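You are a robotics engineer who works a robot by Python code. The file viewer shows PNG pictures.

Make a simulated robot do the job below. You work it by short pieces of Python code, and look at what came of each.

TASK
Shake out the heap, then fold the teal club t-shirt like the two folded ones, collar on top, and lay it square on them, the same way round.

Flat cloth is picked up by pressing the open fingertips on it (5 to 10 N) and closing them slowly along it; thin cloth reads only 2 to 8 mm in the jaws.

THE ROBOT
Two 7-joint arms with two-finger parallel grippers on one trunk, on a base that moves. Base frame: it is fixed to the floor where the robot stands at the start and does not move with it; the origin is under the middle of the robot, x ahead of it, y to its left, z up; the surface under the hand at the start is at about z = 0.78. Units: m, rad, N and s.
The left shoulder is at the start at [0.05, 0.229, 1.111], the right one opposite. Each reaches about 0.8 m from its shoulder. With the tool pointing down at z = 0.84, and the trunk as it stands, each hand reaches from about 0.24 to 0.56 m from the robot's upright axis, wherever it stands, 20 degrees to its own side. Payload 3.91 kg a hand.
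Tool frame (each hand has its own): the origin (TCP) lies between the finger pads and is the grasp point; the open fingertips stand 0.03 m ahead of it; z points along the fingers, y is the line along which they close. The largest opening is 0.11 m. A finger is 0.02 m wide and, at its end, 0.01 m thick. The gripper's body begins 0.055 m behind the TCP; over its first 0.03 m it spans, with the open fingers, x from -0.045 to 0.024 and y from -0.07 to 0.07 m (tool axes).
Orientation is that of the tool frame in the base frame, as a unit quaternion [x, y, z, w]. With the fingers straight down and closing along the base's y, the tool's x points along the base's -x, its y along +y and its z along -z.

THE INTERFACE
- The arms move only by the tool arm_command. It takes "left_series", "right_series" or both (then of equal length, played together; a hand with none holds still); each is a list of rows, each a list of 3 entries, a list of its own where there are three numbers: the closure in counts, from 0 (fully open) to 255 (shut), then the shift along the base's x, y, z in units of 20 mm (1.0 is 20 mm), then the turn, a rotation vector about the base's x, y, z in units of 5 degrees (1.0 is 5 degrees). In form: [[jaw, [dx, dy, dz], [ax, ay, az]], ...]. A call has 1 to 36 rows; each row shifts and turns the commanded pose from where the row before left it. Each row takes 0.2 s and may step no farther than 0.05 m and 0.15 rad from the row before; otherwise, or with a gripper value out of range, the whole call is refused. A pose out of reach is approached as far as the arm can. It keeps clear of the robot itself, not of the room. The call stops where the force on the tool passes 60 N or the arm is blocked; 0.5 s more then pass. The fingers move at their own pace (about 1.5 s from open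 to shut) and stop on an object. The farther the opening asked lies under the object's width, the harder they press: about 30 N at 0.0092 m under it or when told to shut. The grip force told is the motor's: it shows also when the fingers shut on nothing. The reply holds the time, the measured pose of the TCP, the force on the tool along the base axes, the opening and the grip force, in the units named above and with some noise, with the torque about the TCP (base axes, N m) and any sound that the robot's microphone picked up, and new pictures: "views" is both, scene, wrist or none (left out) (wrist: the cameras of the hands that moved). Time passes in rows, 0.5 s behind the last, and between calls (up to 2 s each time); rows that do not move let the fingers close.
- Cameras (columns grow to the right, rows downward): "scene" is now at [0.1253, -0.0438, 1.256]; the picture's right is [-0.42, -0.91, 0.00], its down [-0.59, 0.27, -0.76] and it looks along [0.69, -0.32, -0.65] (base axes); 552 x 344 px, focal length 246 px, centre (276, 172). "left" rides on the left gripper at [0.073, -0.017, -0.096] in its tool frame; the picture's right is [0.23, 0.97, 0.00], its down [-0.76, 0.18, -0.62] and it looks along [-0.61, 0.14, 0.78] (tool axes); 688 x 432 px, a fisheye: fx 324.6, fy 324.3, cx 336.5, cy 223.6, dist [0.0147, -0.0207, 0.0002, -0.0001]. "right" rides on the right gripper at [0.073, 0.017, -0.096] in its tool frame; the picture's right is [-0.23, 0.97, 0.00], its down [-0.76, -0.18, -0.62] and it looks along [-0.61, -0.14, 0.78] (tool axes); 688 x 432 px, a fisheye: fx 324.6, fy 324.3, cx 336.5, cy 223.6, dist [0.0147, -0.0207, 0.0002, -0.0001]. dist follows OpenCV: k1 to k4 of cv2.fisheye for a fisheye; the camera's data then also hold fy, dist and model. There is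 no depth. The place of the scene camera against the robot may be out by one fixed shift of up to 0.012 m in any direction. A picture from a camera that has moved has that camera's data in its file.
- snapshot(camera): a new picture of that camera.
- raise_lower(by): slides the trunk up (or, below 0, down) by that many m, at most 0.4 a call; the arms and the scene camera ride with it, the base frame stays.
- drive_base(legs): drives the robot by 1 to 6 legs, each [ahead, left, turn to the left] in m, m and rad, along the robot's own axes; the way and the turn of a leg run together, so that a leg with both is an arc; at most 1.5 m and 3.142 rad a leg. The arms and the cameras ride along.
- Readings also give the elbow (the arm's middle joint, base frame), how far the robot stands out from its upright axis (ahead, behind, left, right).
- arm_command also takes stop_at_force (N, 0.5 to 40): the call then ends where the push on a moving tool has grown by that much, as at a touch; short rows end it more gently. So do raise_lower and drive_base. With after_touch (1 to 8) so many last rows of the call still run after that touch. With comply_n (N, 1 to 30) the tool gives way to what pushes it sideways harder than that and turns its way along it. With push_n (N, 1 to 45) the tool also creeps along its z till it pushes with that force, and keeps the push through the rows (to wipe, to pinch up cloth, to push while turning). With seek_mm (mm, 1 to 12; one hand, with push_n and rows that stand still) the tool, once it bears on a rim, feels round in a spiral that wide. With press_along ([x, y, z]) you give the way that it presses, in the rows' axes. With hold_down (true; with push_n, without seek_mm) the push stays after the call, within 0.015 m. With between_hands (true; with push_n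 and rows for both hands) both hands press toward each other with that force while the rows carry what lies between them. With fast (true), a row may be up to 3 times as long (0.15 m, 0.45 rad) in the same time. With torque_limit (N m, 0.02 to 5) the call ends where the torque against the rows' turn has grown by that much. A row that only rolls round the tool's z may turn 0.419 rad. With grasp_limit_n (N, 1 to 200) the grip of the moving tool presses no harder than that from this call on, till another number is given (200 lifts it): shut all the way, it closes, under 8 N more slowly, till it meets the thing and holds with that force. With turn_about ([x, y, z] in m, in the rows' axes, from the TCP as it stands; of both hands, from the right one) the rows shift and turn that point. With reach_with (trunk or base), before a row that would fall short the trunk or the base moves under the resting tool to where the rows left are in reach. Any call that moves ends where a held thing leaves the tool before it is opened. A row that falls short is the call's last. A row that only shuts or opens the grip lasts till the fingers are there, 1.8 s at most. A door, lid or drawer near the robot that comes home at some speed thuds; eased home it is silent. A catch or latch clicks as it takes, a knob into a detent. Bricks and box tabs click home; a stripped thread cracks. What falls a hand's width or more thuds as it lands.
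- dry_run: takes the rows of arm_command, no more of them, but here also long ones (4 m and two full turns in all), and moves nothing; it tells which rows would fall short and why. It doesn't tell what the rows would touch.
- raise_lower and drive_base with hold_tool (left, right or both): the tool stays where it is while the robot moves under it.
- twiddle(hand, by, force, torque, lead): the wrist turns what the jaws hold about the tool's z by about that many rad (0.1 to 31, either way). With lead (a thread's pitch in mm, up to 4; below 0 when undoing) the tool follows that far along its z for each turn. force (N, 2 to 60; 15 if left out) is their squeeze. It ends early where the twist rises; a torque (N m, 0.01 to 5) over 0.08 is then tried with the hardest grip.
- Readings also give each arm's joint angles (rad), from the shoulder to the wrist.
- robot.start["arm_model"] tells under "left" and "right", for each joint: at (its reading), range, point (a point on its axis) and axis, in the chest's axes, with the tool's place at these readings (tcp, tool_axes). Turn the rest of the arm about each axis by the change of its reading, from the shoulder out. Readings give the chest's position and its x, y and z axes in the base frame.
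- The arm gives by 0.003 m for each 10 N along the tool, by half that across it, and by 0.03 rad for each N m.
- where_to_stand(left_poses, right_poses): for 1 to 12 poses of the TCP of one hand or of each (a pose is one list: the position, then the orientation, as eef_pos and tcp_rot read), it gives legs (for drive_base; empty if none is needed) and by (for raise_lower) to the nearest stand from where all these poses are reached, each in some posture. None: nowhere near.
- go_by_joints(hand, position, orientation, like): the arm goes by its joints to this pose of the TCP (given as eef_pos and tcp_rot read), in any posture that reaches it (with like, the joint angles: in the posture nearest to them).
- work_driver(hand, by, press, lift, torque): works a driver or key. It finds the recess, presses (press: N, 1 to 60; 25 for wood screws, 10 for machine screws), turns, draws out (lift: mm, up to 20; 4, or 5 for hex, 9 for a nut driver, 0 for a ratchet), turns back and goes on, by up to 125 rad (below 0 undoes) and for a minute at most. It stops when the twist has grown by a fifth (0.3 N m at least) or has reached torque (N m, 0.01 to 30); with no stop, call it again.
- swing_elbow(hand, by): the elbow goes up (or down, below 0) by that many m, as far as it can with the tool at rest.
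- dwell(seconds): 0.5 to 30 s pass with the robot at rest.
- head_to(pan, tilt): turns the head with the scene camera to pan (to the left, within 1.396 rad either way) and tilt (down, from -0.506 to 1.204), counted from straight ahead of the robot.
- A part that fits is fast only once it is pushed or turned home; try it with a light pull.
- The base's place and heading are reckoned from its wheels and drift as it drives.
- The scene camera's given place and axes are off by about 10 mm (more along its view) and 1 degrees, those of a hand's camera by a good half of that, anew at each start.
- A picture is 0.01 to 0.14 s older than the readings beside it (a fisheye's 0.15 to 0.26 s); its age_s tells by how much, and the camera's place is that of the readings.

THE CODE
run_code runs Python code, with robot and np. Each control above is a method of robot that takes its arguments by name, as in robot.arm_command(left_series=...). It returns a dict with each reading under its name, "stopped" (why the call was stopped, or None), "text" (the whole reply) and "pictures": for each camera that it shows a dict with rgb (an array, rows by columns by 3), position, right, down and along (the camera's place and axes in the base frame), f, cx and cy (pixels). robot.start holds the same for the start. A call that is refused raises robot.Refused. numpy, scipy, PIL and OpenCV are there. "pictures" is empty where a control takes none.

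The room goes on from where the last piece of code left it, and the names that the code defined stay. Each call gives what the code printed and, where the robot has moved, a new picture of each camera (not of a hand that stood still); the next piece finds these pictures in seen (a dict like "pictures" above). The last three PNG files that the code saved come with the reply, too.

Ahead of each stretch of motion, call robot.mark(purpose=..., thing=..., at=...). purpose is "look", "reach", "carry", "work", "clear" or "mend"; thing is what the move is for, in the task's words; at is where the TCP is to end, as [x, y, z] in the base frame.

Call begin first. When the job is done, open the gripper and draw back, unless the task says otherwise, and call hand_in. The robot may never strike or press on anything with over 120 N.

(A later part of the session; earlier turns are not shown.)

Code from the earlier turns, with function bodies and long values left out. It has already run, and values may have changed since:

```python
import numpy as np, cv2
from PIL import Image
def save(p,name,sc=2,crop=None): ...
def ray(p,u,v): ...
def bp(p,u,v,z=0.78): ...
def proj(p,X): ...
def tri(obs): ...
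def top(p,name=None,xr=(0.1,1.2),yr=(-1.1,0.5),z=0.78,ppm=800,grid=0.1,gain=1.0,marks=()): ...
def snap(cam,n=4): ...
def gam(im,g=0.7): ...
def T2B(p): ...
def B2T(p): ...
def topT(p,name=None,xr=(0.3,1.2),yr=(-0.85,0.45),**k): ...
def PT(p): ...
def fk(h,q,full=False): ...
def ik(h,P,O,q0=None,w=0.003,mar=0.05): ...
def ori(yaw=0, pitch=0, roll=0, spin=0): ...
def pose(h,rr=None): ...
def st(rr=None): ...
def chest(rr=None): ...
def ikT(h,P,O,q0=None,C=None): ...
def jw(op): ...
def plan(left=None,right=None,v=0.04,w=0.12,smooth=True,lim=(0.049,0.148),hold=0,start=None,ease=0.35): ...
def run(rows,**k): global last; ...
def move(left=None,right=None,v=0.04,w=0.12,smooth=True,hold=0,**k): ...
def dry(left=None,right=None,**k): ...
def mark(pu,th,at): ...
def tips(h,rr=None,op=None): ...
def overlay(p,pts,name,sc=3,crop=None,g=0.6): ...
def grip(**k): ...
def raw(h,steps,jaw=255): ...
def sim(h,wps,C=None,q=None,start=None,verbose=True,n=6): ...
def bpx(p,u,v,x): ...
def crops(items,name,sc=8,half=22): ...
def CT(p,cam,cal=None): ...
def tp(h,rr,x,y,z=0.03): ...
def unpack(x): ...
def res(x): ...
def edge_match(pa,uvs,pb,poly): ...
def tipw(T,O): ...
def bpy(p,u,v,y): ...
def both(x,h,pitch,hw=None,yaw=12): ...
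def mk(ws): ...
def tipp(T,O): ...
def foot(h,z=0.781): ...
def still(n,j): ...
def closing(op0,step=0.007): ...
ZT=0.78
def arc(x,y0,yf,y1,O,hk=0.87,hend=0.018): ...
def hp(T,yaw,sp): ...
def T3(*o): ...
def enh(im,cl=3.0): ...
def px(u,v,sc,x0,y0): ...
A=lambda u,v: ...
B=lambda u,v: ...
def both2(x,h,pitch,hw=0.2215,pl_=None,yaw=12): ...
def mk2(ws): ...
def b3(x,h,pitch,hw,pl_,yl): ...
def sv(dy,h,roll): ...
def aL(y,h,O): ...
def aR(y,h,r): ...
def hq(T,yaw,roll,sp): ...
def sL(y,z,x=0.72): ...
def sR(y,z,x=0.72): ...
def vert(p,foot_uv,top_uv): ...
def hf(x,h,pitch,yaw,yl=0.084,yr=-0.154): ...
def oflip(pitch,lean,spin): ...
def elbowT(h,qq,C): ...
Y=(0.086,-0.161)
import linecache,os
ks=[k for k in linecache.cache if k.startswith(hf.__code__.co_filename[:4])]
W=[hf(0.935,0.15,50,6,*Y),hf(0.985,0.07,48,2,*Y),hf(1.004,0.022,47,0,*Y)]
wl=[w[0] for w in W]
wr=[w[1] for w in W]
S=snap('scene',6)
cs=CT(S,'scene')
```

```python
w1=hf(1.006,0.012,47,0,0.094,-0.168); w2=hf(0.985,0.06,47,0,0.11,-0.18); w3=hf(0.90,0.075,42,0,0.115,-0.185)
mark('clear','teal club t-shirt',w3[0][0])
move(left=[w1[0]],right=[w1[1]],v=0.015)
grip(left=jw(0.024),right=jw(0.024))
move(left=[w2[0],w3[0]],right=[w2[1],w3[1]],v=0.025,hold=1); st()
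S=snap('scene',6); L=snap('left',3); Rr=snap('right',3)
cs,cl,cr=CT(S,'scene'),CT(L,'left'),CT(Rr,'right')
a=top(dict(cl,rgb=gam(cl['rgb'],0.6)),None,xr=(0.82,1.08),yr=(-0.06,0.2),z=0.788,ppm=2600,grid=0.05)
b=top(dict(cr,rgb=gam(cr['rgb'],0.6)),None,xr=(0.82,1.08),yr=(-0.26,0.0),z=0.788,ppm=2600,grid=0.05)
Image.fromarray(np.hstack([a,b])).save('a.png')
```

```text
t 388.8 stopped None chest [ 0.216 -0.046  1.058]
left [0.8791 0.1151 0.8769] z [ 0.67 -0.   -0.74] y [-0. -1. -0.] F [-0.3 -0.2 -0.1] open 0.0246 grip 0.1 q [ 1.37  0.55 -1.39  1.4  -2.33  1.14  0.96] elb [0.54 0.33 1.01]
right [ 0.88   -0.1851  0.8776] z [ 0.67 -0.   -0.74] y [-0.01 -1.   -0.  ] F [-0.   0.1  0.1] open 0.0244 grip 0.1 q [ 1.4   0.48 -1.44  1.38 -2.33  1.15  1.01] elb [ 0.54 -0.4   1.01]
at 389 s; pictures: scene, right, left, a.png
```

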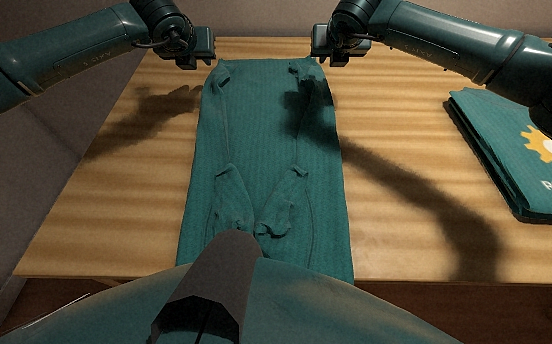

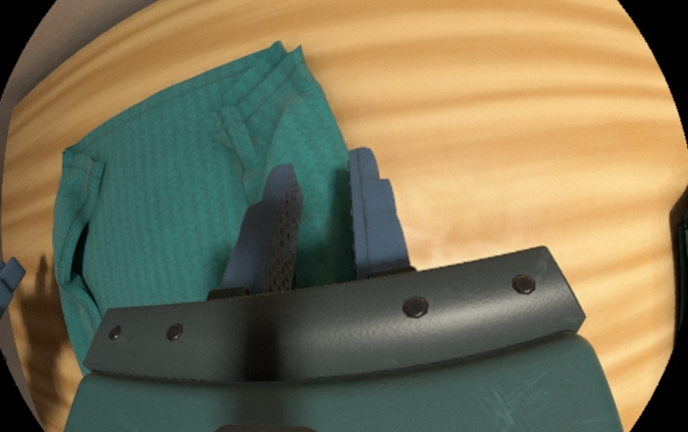

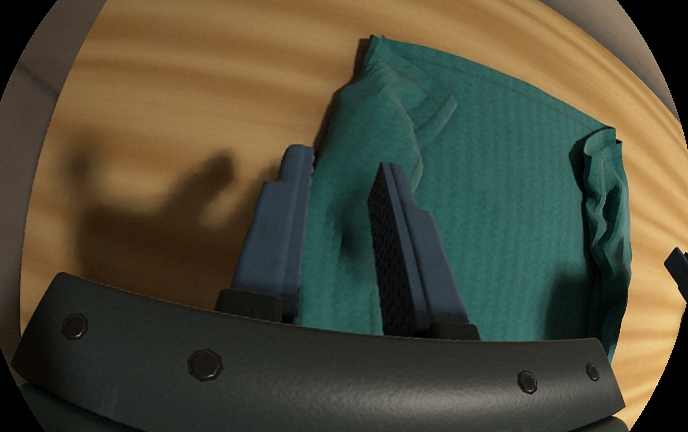

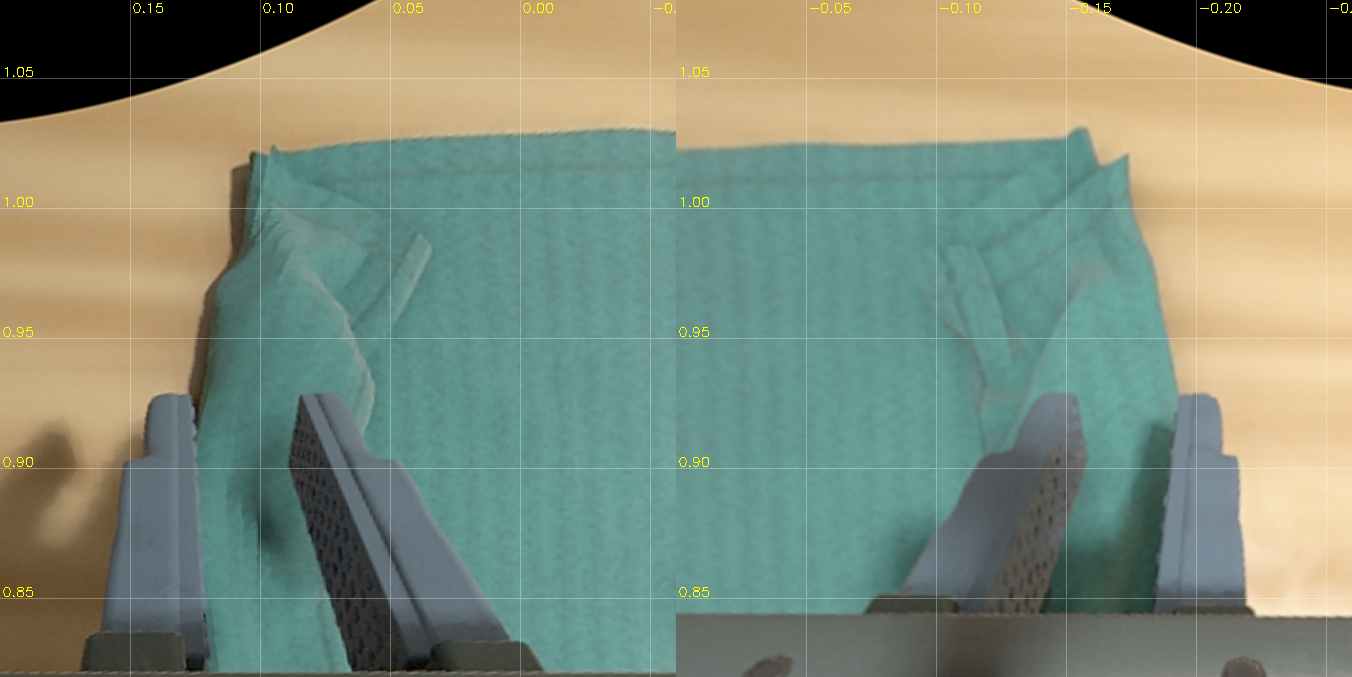

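```python
S=snap('scene',10); L=snap('left',6); Rr=snap('right',6)
cs,cl,cr=CT(S,'scene'),CT(L,'left'),CT(Rr,'right')
def cr_(p,c,sc,g=0.55):
    im=gam(p['rgb'],g)[c[1]:c[3],c[0]:c[2]]; return cv2.resize(np.ascontiguousarray(im),None,fx=sc,fy=sc,interpolation=cv2.INTER_CUBIC)
Image.fromarray(np.hstack([cr_(L,(300,20,480,320),4),cr_(Rr,(30,100,150,400),4)])).save('a.png')
Image.fromarray(np.hstack([cr_(L,(540,100,660,400),4),cr_(Rr,(200,20,380,320),4)])).save('b.png')
Image.fromarray(cr_(S,(190,45,350,145),8)).save('c.png')
```

```text
at 389 s; pictures: a.png, b.png, c.png
```

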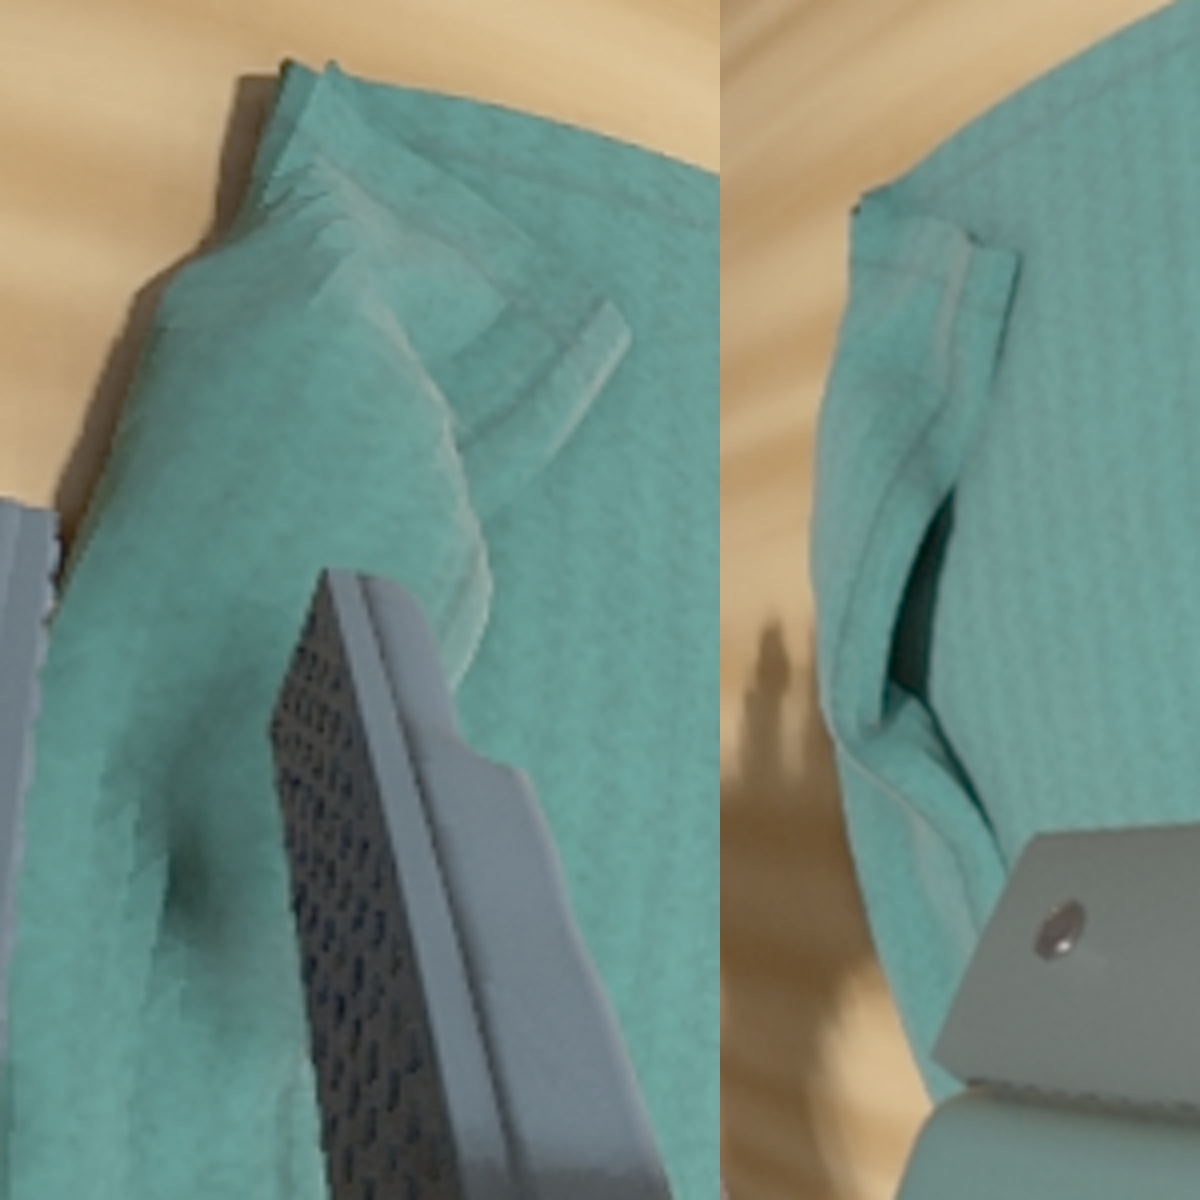

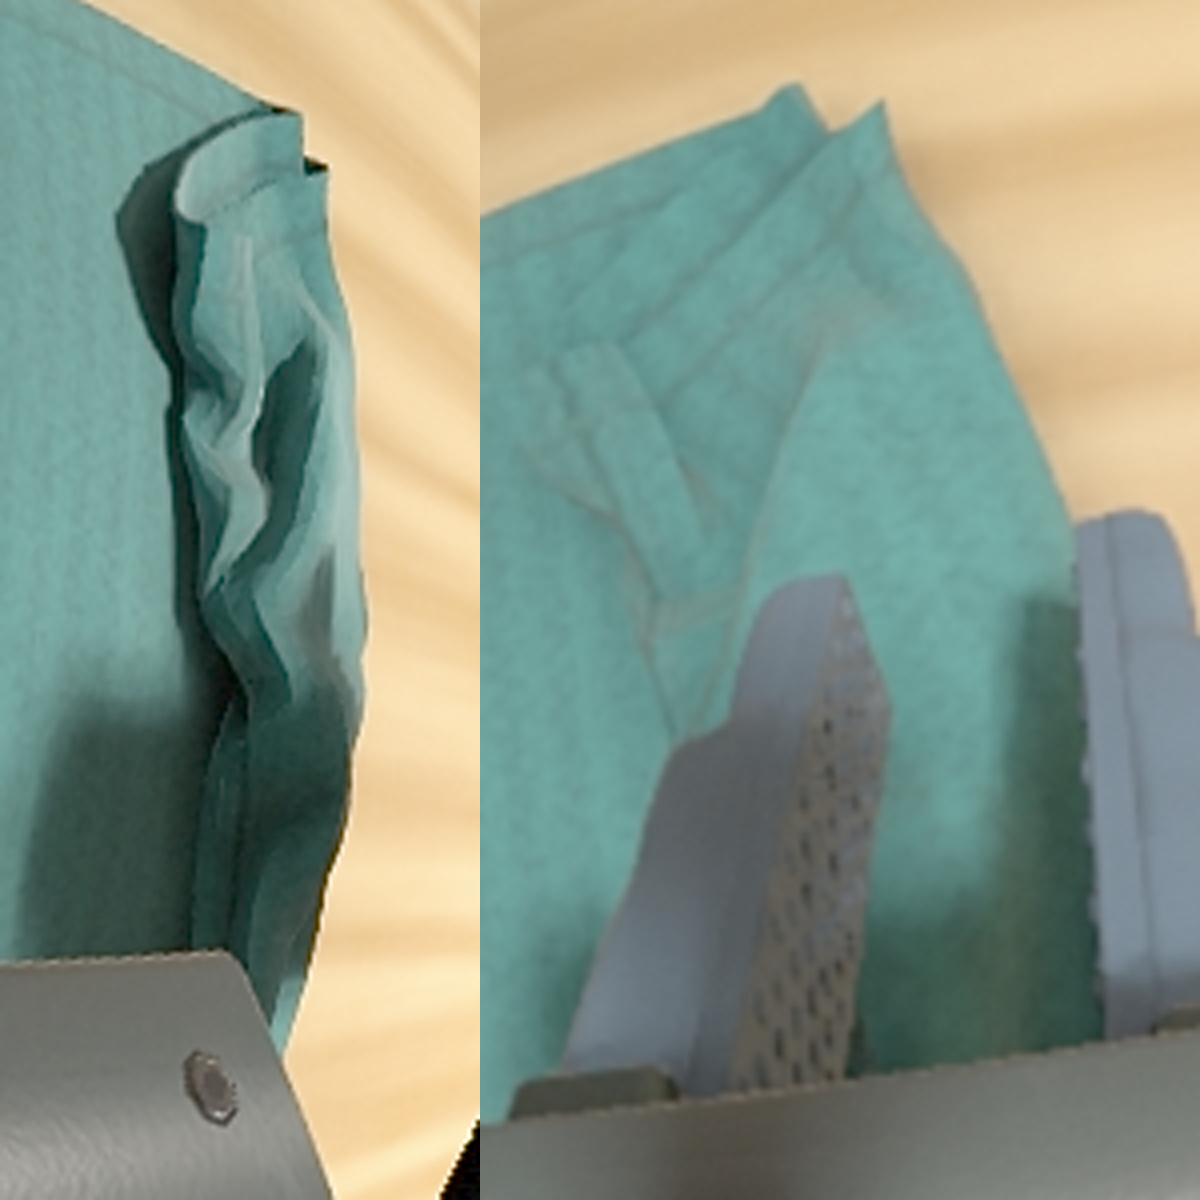

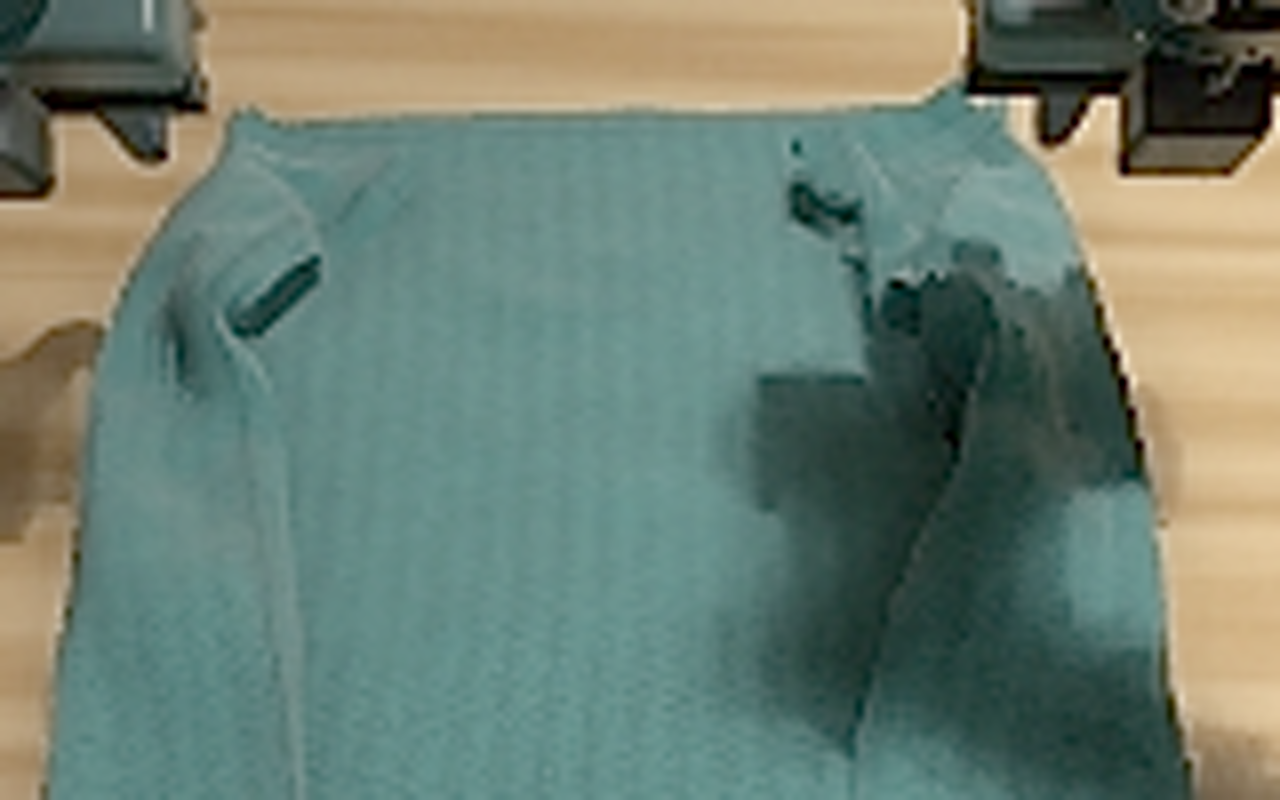

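```python
print('Lcorner',T3((cl,*px(630,335,4,300,20)),(cr,*px(300,255,4,30,100))))
print('Lhemfold',T3((cl,*px(287,60,4,300,20)),(cr,*px(133,210,4,30,100))))
print('L arch',T3((cl,*px(490,590,4,300,20)),(cr,*px(195,560,4,30,100))))
print('L arch2',T3((cs,*px(235,330,8,190,45)),(cr,*px(160,720,4,30,100))))
print('Rcorner',T3((cl,*px(182,205,4,540,100)),(cr,*px(50,400,4,200,20))))
print('Rhem1',T3((cl,*px(300,115,4,540,100)),(cr,*px(318,84,4,200,20))))
print('Rhem2',T3((cl,*px(328,168,4,540,100)),(cr,*px(405,100,4,200,20))))
```

```text
Lcorner (array([0.9824, 0.0334, 0.7848]), array([0.0036, 0.0036]))
Lhemfold (array([1.0146, 0.1039, 0.7918]), array([0.003, 0.003]))
L arch (array([0.9181, 0.0624, 0.8015]), array([0.0082, 0.0082]))
L arch2 (array([0.8747, 0.086 , 0.7995]), array([0.0003, 0.0003]))
Rcorner (array([ 0.9804, -0.0983,  0.7944]), array([0.0052, 0.0052]))
Rhem1 (array([ 1.0282, -0.1589,  0.7942]), array([0.002, 0.002]))
Rhem2 (array([ 1.0194, -0.1747,  0.7927]), array([0.0018, 0.0018]))
at 389 s; pictures: none, as the robot has not moved
```

```python
def hy(T,yaw,roll,sp,p=47):
    O=ori(yaw=yaw,pitch=p,roll=roll,spin=sp); return (tipp([T[0],T[1],ZT+0.007+T[2]],O),O)
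wl=[hy([0.955,0.062,0.045],-14,0,180)+(jw(0.042),),hy([0.970,0.048,0.016],-18,0,180)]
wr=[hy([0.955,-0.125,0.045],8,0,-180)+(jw(0.042),),hy([0.970,-0.111,0.02],10,0,-180)]
sim('left',wl);sim('right',wr); dry(wl,wr,v=0.025)
mark('reach','side flaps of the teal club t-shirt',hy([0.974,0.048,0.006],-18,0,180)[0])
move(left=wl,right=wr,v=0.025,hold=2); st()
def look2(xr,yl,yr,z,name='a.png',ppm=2600,n=3):
    global cl,cr
    cl,cr=CT(snap('left',n),'left'),CT(snap('right',n),'right')
    a=top(dict(cl,rgb=gam(cl['rgb'],0.6)),None,xr=xr,yr=yl,z=z,ppm=ppm,grid=0.05,marks=foot('left'))
    b=top(dict(cr,rgb=gam(cr['rgb'],0.6)),None,xr=xr,yr=yr,z=z,ppm=ppm,grid=0.05,marks=foot('right'))
    Image.fromarray(np.hstack([a,b])).save(name)
look2((0.88,1.06),(-0.06,0.16),(-0.22,0.0),0.788,ppm=3200)
```

```text
Traceback (most recent call last):
  File "code164", line 5, in <module>
    sim('left',wl);sim('right',wr); dry(wl,wr,v=0.025)
    ~~~^^^^^^^^^^^
  File "code16", line 4, in sim
    for P,O in wps:
        ^^^
ValueError: too many values to unpack (expected 2)
at 389 s; pictures: none, as the robot has not moved
```

```python
_sim=sim
def sim(h,wps,**k): return _sim(h,[w[:2] for w in wps],**k)
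sim('left',wl);sim('right',wr); dry(wl,wr,v=0.025)
mark('reach','side flaps of the teal club t-shirt',hy([0.974,0.048,0.006],-18,0,180)[0])
move(left=wl,right=wr,v=0.025,hold=2); st()
def look2(xr,yl,yr,z,name='a.png',ppm=2600,n=3):
    global cl,cr
    cl,cr=CT(snap('left',n),'left'),CT(snap('right',n),'right')
    a=top(dict(cl,rgb=gam(cl['rgb'],0.6)),None,xr=xr,yr=yl,z=z,ppm=ppm,grid=0.05,marks=foot('left'))
    b=top(dict(cr,rgb=gam(cr['rgb'],0.6)),None,xr=xr,yr=yr,z=z,ppm=ppm,grid=0.05,marks=foot('right'))
    Image.fromarray(np.hstack([a,b])).save(name)
look2((0.88,1.06),(-0.06,0.16),(-0.22,0.0),0.788,ppm=3200)
```

```text
left [0.93 0.07 0.85] [ 1.34  0.37 -1.39  1.08 -2.24  0.83  0.62] err 0.0 0.0
left [0.95 0.05 0.82] [ 1.31  0.28 -1.39  0.9  -2.15  0.72  0.44] err 0.0 0.0
right [ 0.93 -0.13  0.85] [ 1.37  0.27 -1.45  1.03 -2.34  0.89  0.83] err 0.0 0.0
right [ 0.95 -0.11  0.83] [ 1.34  0.17 -1.46  0.85 -2.31  0.79  0.74] err 0.0 0.0
5 rows
every row is in reach
t 390.5 stopped None chest [ 0.216 -0.046  1.058]
left [0.949  0.0546 0.8239] z [ 0.69 -0.23 -0.69] y [-0.31 -0.95  0.  ] F [-0.6 -0.4 -0.1] open 0.0418 grip 0.0 q [ 1.31  0.28 -1.38  0.89 -2.15  0.72  0.43] elb [0.56 0.25 0.98]
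right [ 0.9481 -0.1147  0.828 ] z [ 0.72  0.12 -0.69] y [ 0.17 -0.99  0.  ] F [-0.2  0.1 -0.1] open 0.0416 grip 0.1 q [ 1.34  0.17 -1.45  0.85 -2.31  0.8   0.73] elb [ 0.57 -0.31  0.99]
at 391 s; pictures: scene, right, left, a.png
```

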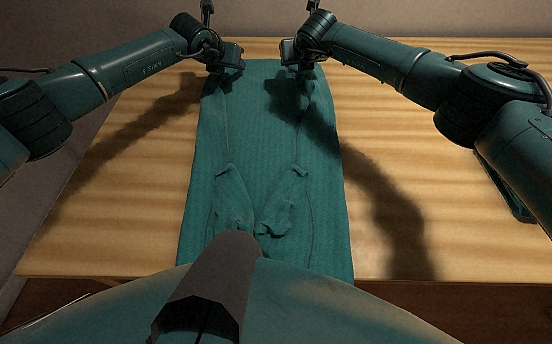

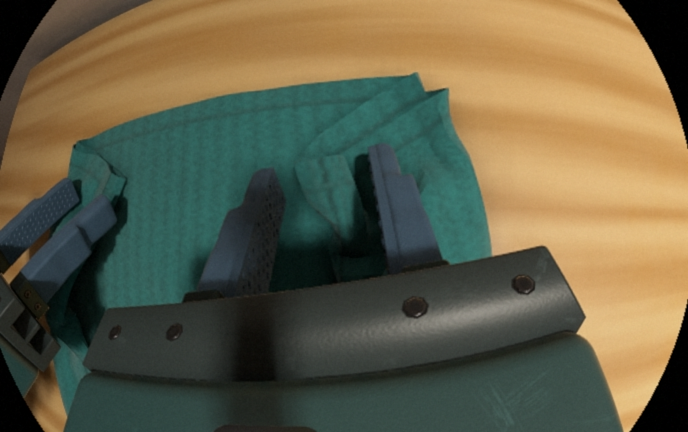

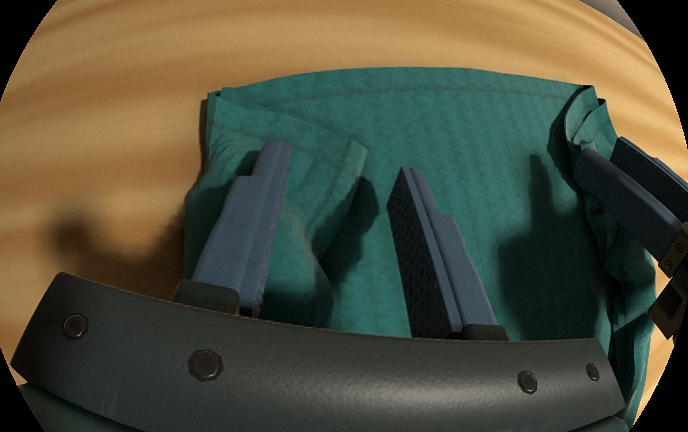

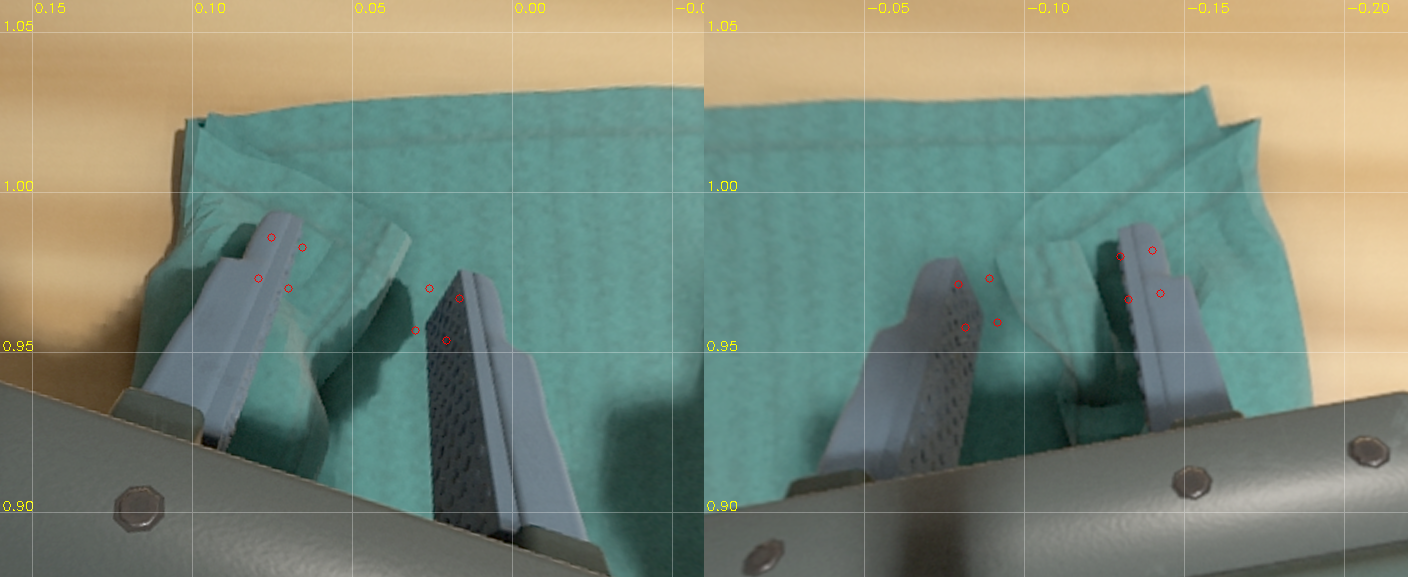

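```python
move(left=[hy([0.979,0.046,0.004],-18,0,180)],right=[hy([0.976,-0.110,0.005],10,0,-180)],v=0.008,hold=3); st()
print(tips('left')[:,2].min(),tips('right')[:,2].min())
look2((0.88,1.06),(-0.06,0.16),(-0.22,0.0),0.785,ppm=3200)
```

```text
t 391.8 stopped None chest [ 0.216 -0.046  1.058]
left [0.9588 0.0528 0.8116] z [ 0.7  -0.22 -0.68] y [-0.31 -0.95 -0.  ] F [-0.7 -0.1  0.3] open 0.0418 grip 0.1 q [ 1.29  0.23 -1.38  0.78 -2.13  0.68  0.37] elb [0.56 0.23 0.98]
right [ 0.9546 -0.1129  0.8113] z [ 0.72  0.13 -0.68] y [ 0.18 -0.98 -0.  ] F [-0.2  0.1 -0.1] open 0.0416 grip 0.0 q [ 1.31  0.13 -1.45  0.76 -2.3   0.74  0.69] elb [ 0.57 -0.3   0.98]
0.7838152988999857 0.7835515451543954
at 392 s; pictures: scene, right, left, a.png
```

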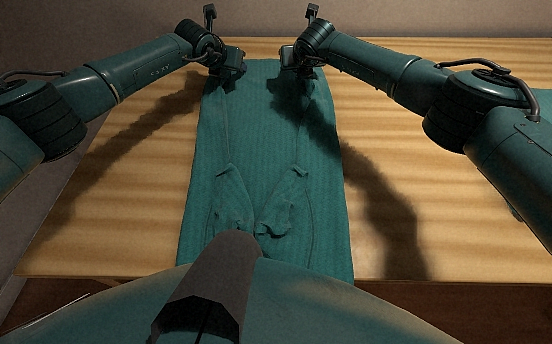

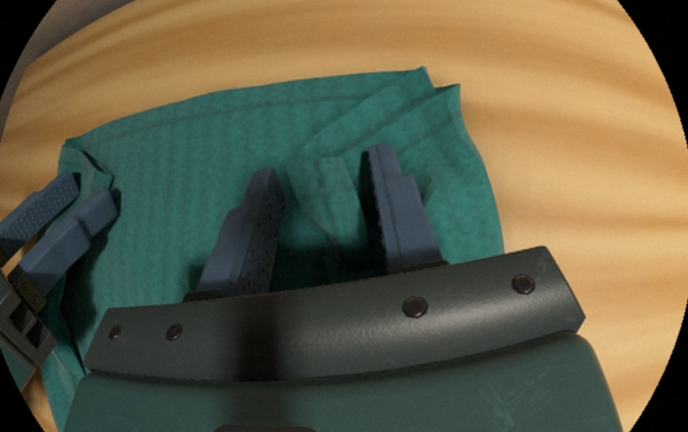

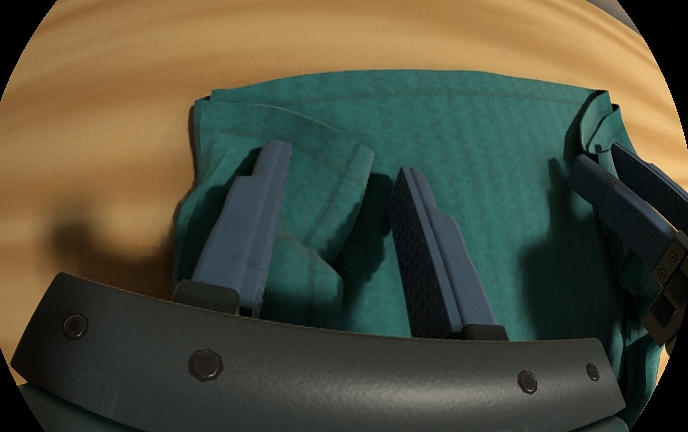

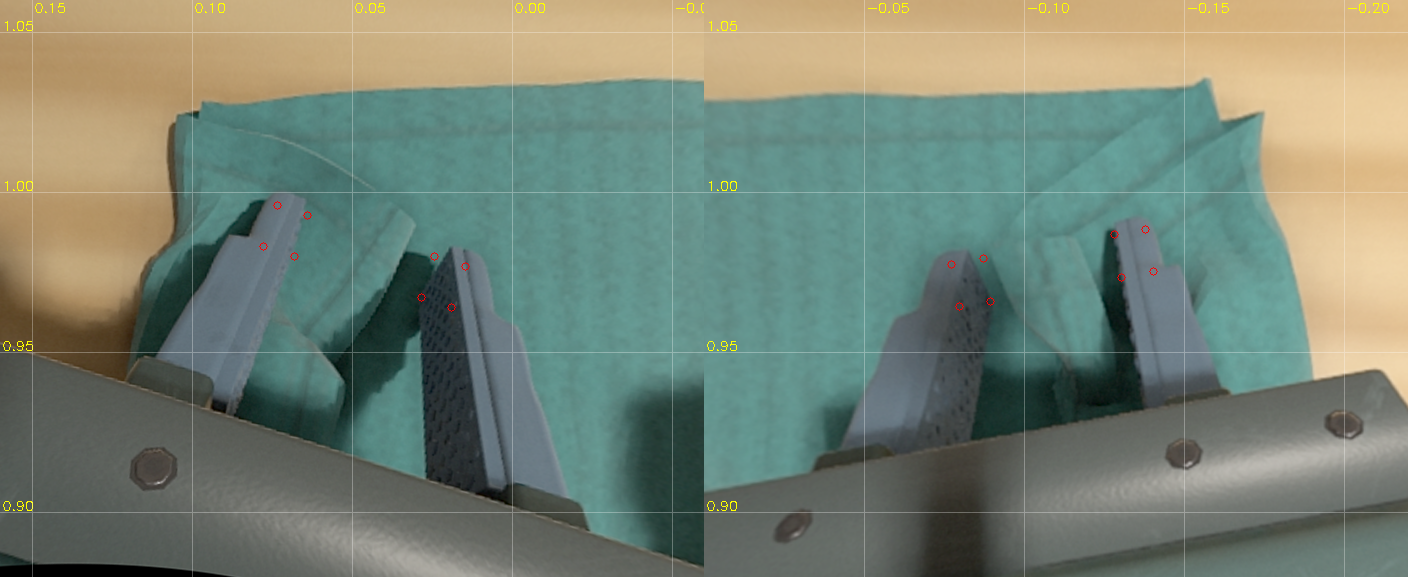

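```python
mark('mend','side flaps of the teal club t-shirt (fold deeper)',hy([1.008,0.0,0.012],-20,14,180)[0])
grip(left=255,right=255); st()
move(left=[hy([0.992,0.040,0.028],-18,4,180)],right=[hy([0.990,-0.112,0.028],10,-4,-180)],v=0.012,hold=1); st()
look2((0.88,1.06),(-0.06,0.16),(-0.22,0.0),0.785,ppm=3200)
```

```text
t 392.8 stopped None chest [ 0.216 -0.046  1.058]
left [0.9588 0.0529 0.8119] z [ 0.7  -0.22 -0.68] y [-0.31 -0.95 -0.  ] F [-0.6  0.   0.6] open 0.0022 grip 30.4 q [ 1.29  0.23 -1.38  0.78 -2.13  0.68  0.38] elb [0.56 0.23 0.98]
right [ 0.9545 -0.1131  0.8114] z [ 0.72  0.13 -0.68] y [ 0.18 -0.98 -0.  ] F [-0.2  0.  -0.1] open 0.0026 grip 29.1 q [ 1.31  0.13 -1.45  0.77 -2.3   0.74  0.69] elb [ 0.57 -0.3   0.98]
t 393.9 stopped None chest [ 0.216 -0.046  1.058]
left [0.9703 0.0449 0.8353] z [ 0.71 -0.18 -0.68] y [-0.31 -0.95 -0.07] F [-0.9  0.1  0. ] open 0.0022 grip 30.5 q [ 1.35  0.17 -1.39  0.7  -2.13  0.71  0.34] elb [0.57 0.21 0.99]
right [ 0.9679 -0.1151  0.8361] z [ 0.72  0.08 -0.68] y [ 0.17 -0.98  0.07] F [ 0.1  0.1 -0.3] open 0.0026 grip 29.3 q [ 1.37  0.07 -1.45  0.65 -2.26  0.78  0.6 ] elb [ 0.57 -0.28  1.  ]
at 394 s; pictures: scene, right, left, a.png
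```

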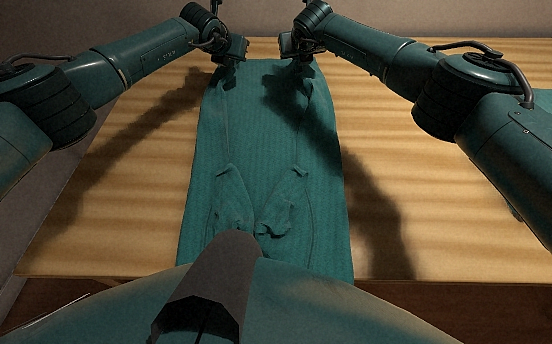

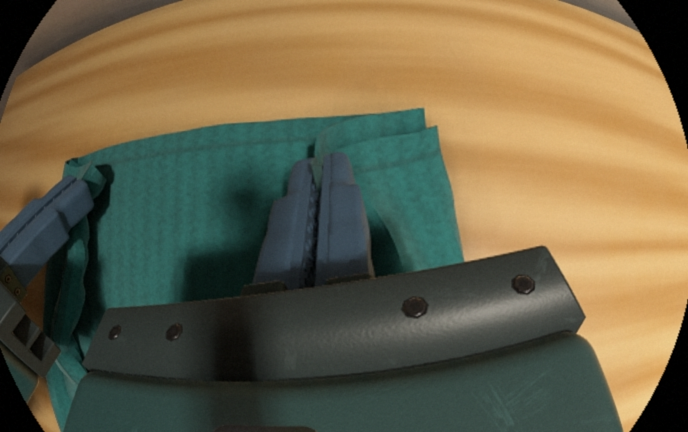

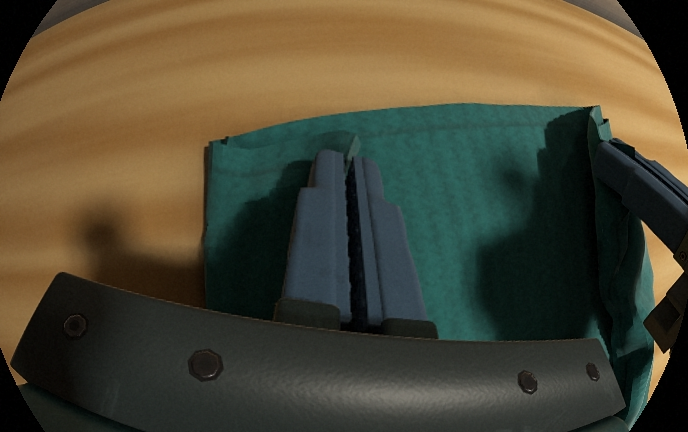

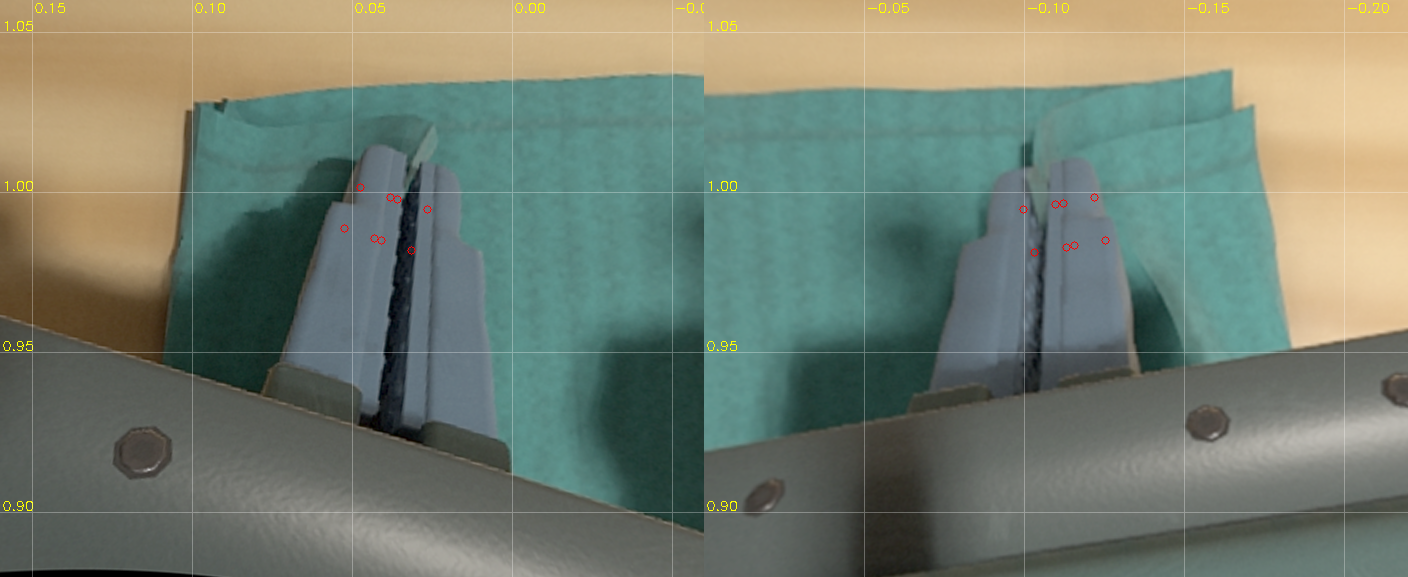

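```python
wl=[hy([1.008,0.020,0.042],-20,12,180),hy([1.016,0.002,0.03],-21,19,180)]
wr=[hy([1.006,-0.092,0.042],17,-12,-180),hy([1.014,-0.072,0.03],21,-19,-180)]
sim('left',wl);sim('right',wr); dry(wl,wr,v=0.015)
move(left=wl,right=wr,v=0.015,w=0.08,hold=1); st()
look2((0.88,1.08),(-0.08,0.14),(-0.22,0.0),0.785,ppm=3000)
S=snap('scene',6); cs=CT(S,'scene'); top(dict(cs,rgb=gam(cs['rgb'],0.6)),'t.png',xr=(0.4,1.12),yr=(-0.3,0.25),z=0.787,ppm=1400,grid=0.05);
```

```text
left [0.99 0.02 0.85] [ 1.4   0.01 -1.42  0.49 -2.15  0.7   0.22] err 0.0 0.0
left [0.99 0.   0.84] [ 1.39 -0.21 -1.43  0.13 -2.15  0.6   0.06] err 0.002 0.01
right [ 0.98 -0.09  0.85] [ 1.4  -0.1  -1.44  0.38 -2.19  0.71  0.29] err 0.0 0.0
right [ 0.99 -0.07  0.84] [ 1.39 -0.25 -1.44  0.13 -2.19  0.6   0.11] err 0.007 0.02
4 rows
left hand would fall short: row 4 (row 4: the arm is stretched; short by 0.006 m and 0.017 rad; the last pose is in reach with the trunk moved by -0.05 m; with reach_with the robot looks for a place from which the rows are in reach)
right hand would fall short: row 3, 4 (row 3: the arm is stretched; short by 0.003 m and 0.017 rad; the last pose is in reach with the trunk moved by -0.1 m; with reach_with the robot looks for a place from which the rows are in reach)
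t 395.3 stopped None chest [ 0.216 -0.046  1.058]
left [0.9914 0.0146 0.8437] z [ 0.75 -0.08 -0.65] y [-0.34 -0.9  -0.28] F [-2.5  5.4  0.6] open 0.0022 grip 30.0 q [ 1.4  -0.1  -1.44  0.31 -2.15  0.65  0.12] elb [0.57 0.13 1.01]
right [ 0.9871 -0.0891  0.8438] z [ 0.75  0.07 -0.66] y [ 0.31 -0.91  0.26] F [ 1.5 -5.  -0.7] open 0.0026 grip 29.5 q [ 1.4  -0.2  -1.42  0.18 -2.15  0.64  0.14] elb [ 0.56 -0.19  1.01]
at 396 s; pictures: scene, right, left, a.png, t.png
```

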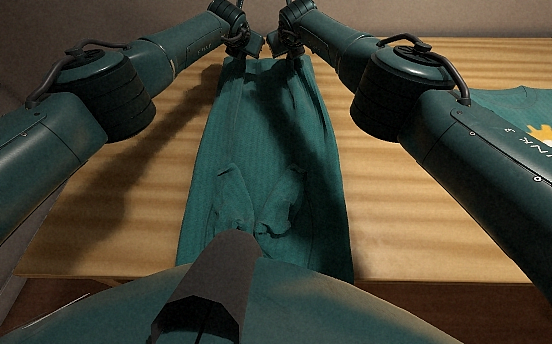

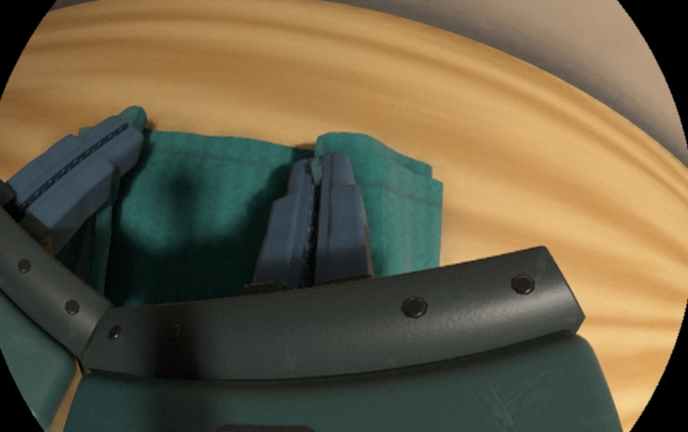

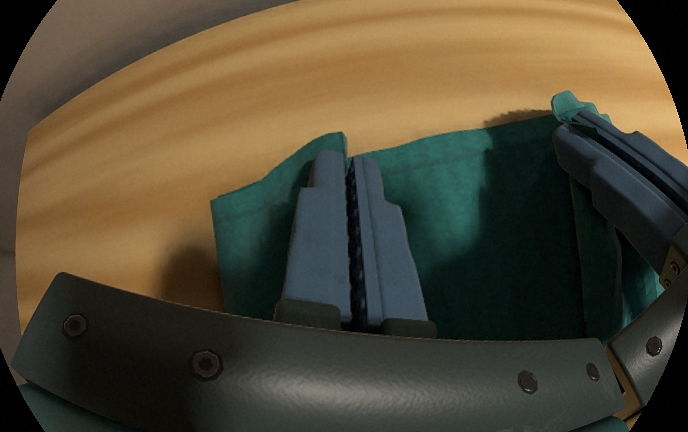

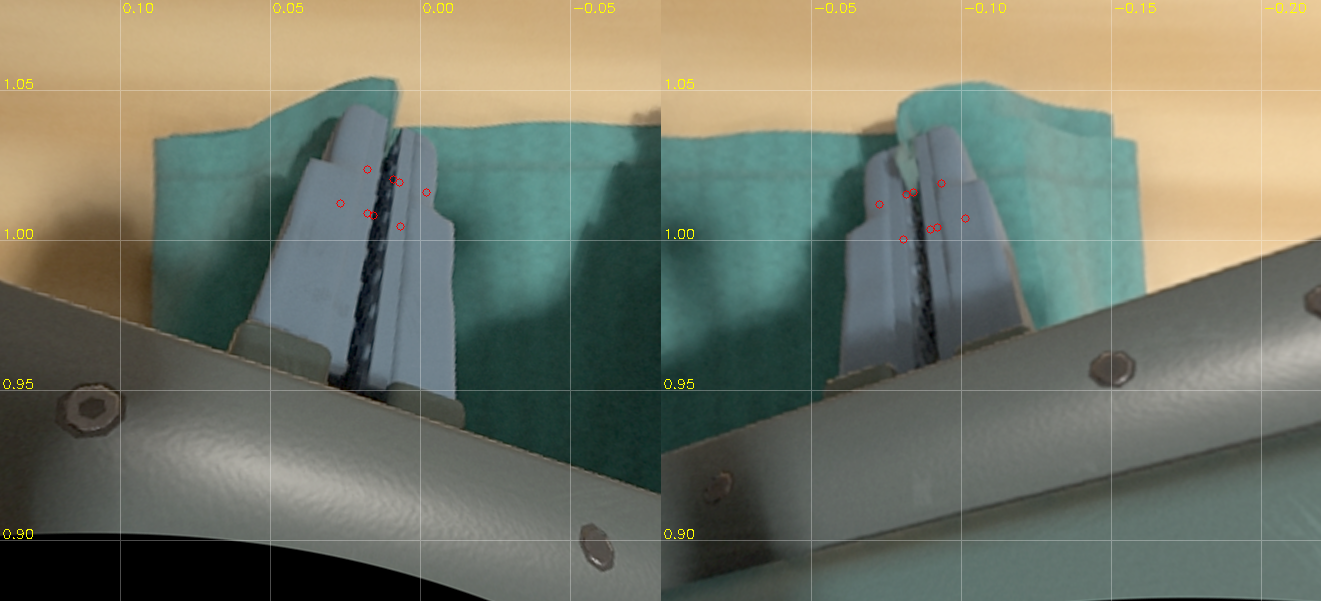

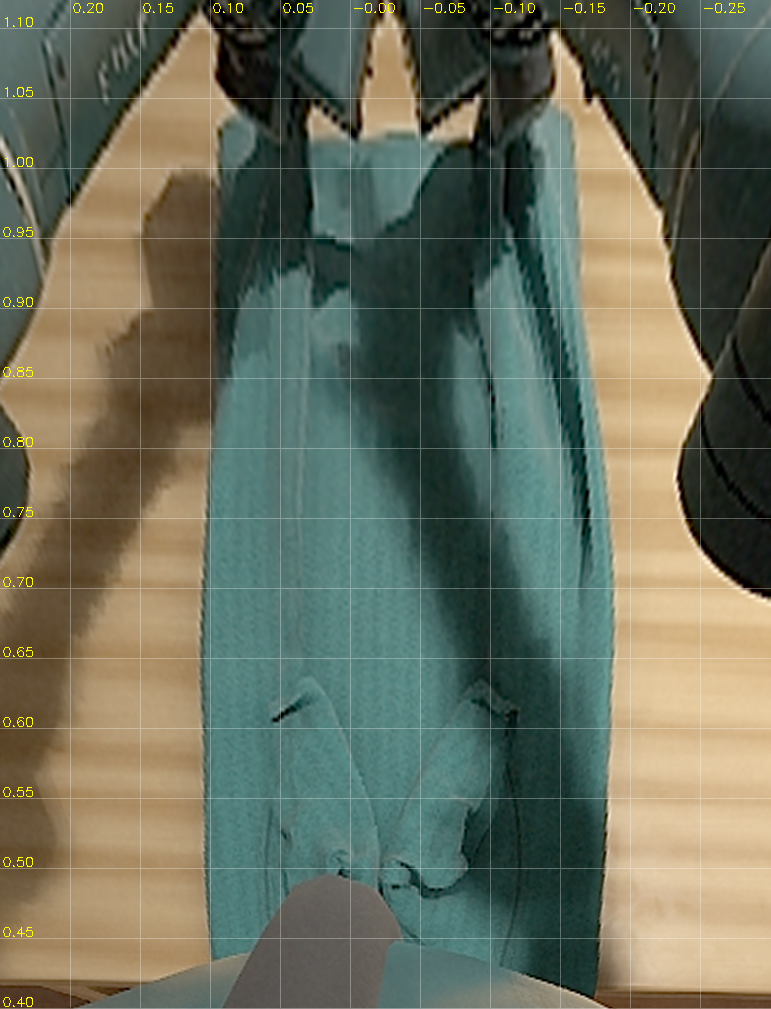

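```python
wl=[hy([1.009,0.020,0.028],-19,15,180),hy([1.007,0.020,0.012],-19,15,180)]
wr=[hy([1.006,-0.094,0.028],17,-15,-180),hy([1.004,-0.094,0.012],17,-15,-180)]
sim('left',wl);sim('right',wr); dry(wl,wr,v=0.012)
move(left=wl,right=wr,v=0.012,w=0.08,hold=1); st()
mark('clear','side flaps of the teal club t-shirt',[0.9,0.08,0.87])
grip(left=jw(0.02),right=jw(0.02)); st()
look2((0.88,1.08),(-0.08,0.14),(-0.22,0.0),0.785,ppm=3000)
```

```text
left [0.99 0.02 0.83] [ 1.38 -0.04 -1.46  0.43 -2.2   0.68  0.26] err 0.0 0.0
left [0.98 0.02 0.82] [ 1.36 -0.05 -1.47  0.41 -2.21  0.65  0.26] err 0.0 0.0
right [ 0.98 -0.1   0.83] [ 1.39 -0.13 -1.47  0.32 -2.22  0.68  0.3 ] err 0.0 0.0
right [ 0.98 -0.1   0.82] [ 1.36 -0.14 -1.48  0.29 -2.23  0.65  0.3 ] err 0.0 0.0
3 rows
every row is in reach
t 396.7 stopped None chest [ 0.215 -0.046  1.057]
left [0.9842 0.0197 0.8191] z [ 0.75 -0.06 -0.66] y [-0.31 -0.91 -0.26] F [-0.5 -0.3  0.6] open 0.0022 grip 30.3 q [ 1.36 -0.06 -1.48  0.38 -2.21  0.65  0.26] elb [0.57 0.14 1.  ]
right [ 0.9797 -0.0917  0.8189] z [ 0.75  0.04 -0.66] y [ 0.28 -0.92  0.26] F [-0.1  0.1  0.1] open 0.0026 grip 28.6 q [ 1.37 -0.14 -1.52  0.31 -2.22  0.65  0.34] elb [ 0.56 -0.21  1.  ]
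t 397.3 stopped None chest [ 0.216 -0.046  1.057]
left [0.984  0.0197 0.8189] z [ 0.75 -0.06 -0.66] y [-0.31 -0.91 -0.26] F [-0.3 -0.3  0. ] open 0.0202 grip 0.0 q [ 1.36 -0.06 -1.48  0.38 -2.21  0.65  0.26] elb [0.57 0.14 0.99]
right [ 0.9808 -0.0916  0.8195] z [ 0.75  0.04 -0.66] y [ 0.28 -0.92  0.26] F [0. 0. 0.] open 0.0198 grip 0.0 q [ 1.37 -0.16 -1.51  0.28 -2.21  0.65  0.31] elb [ 0.56 -0.21  1.  ]
at 398 s; pictures: scene, right, left, a.png
```

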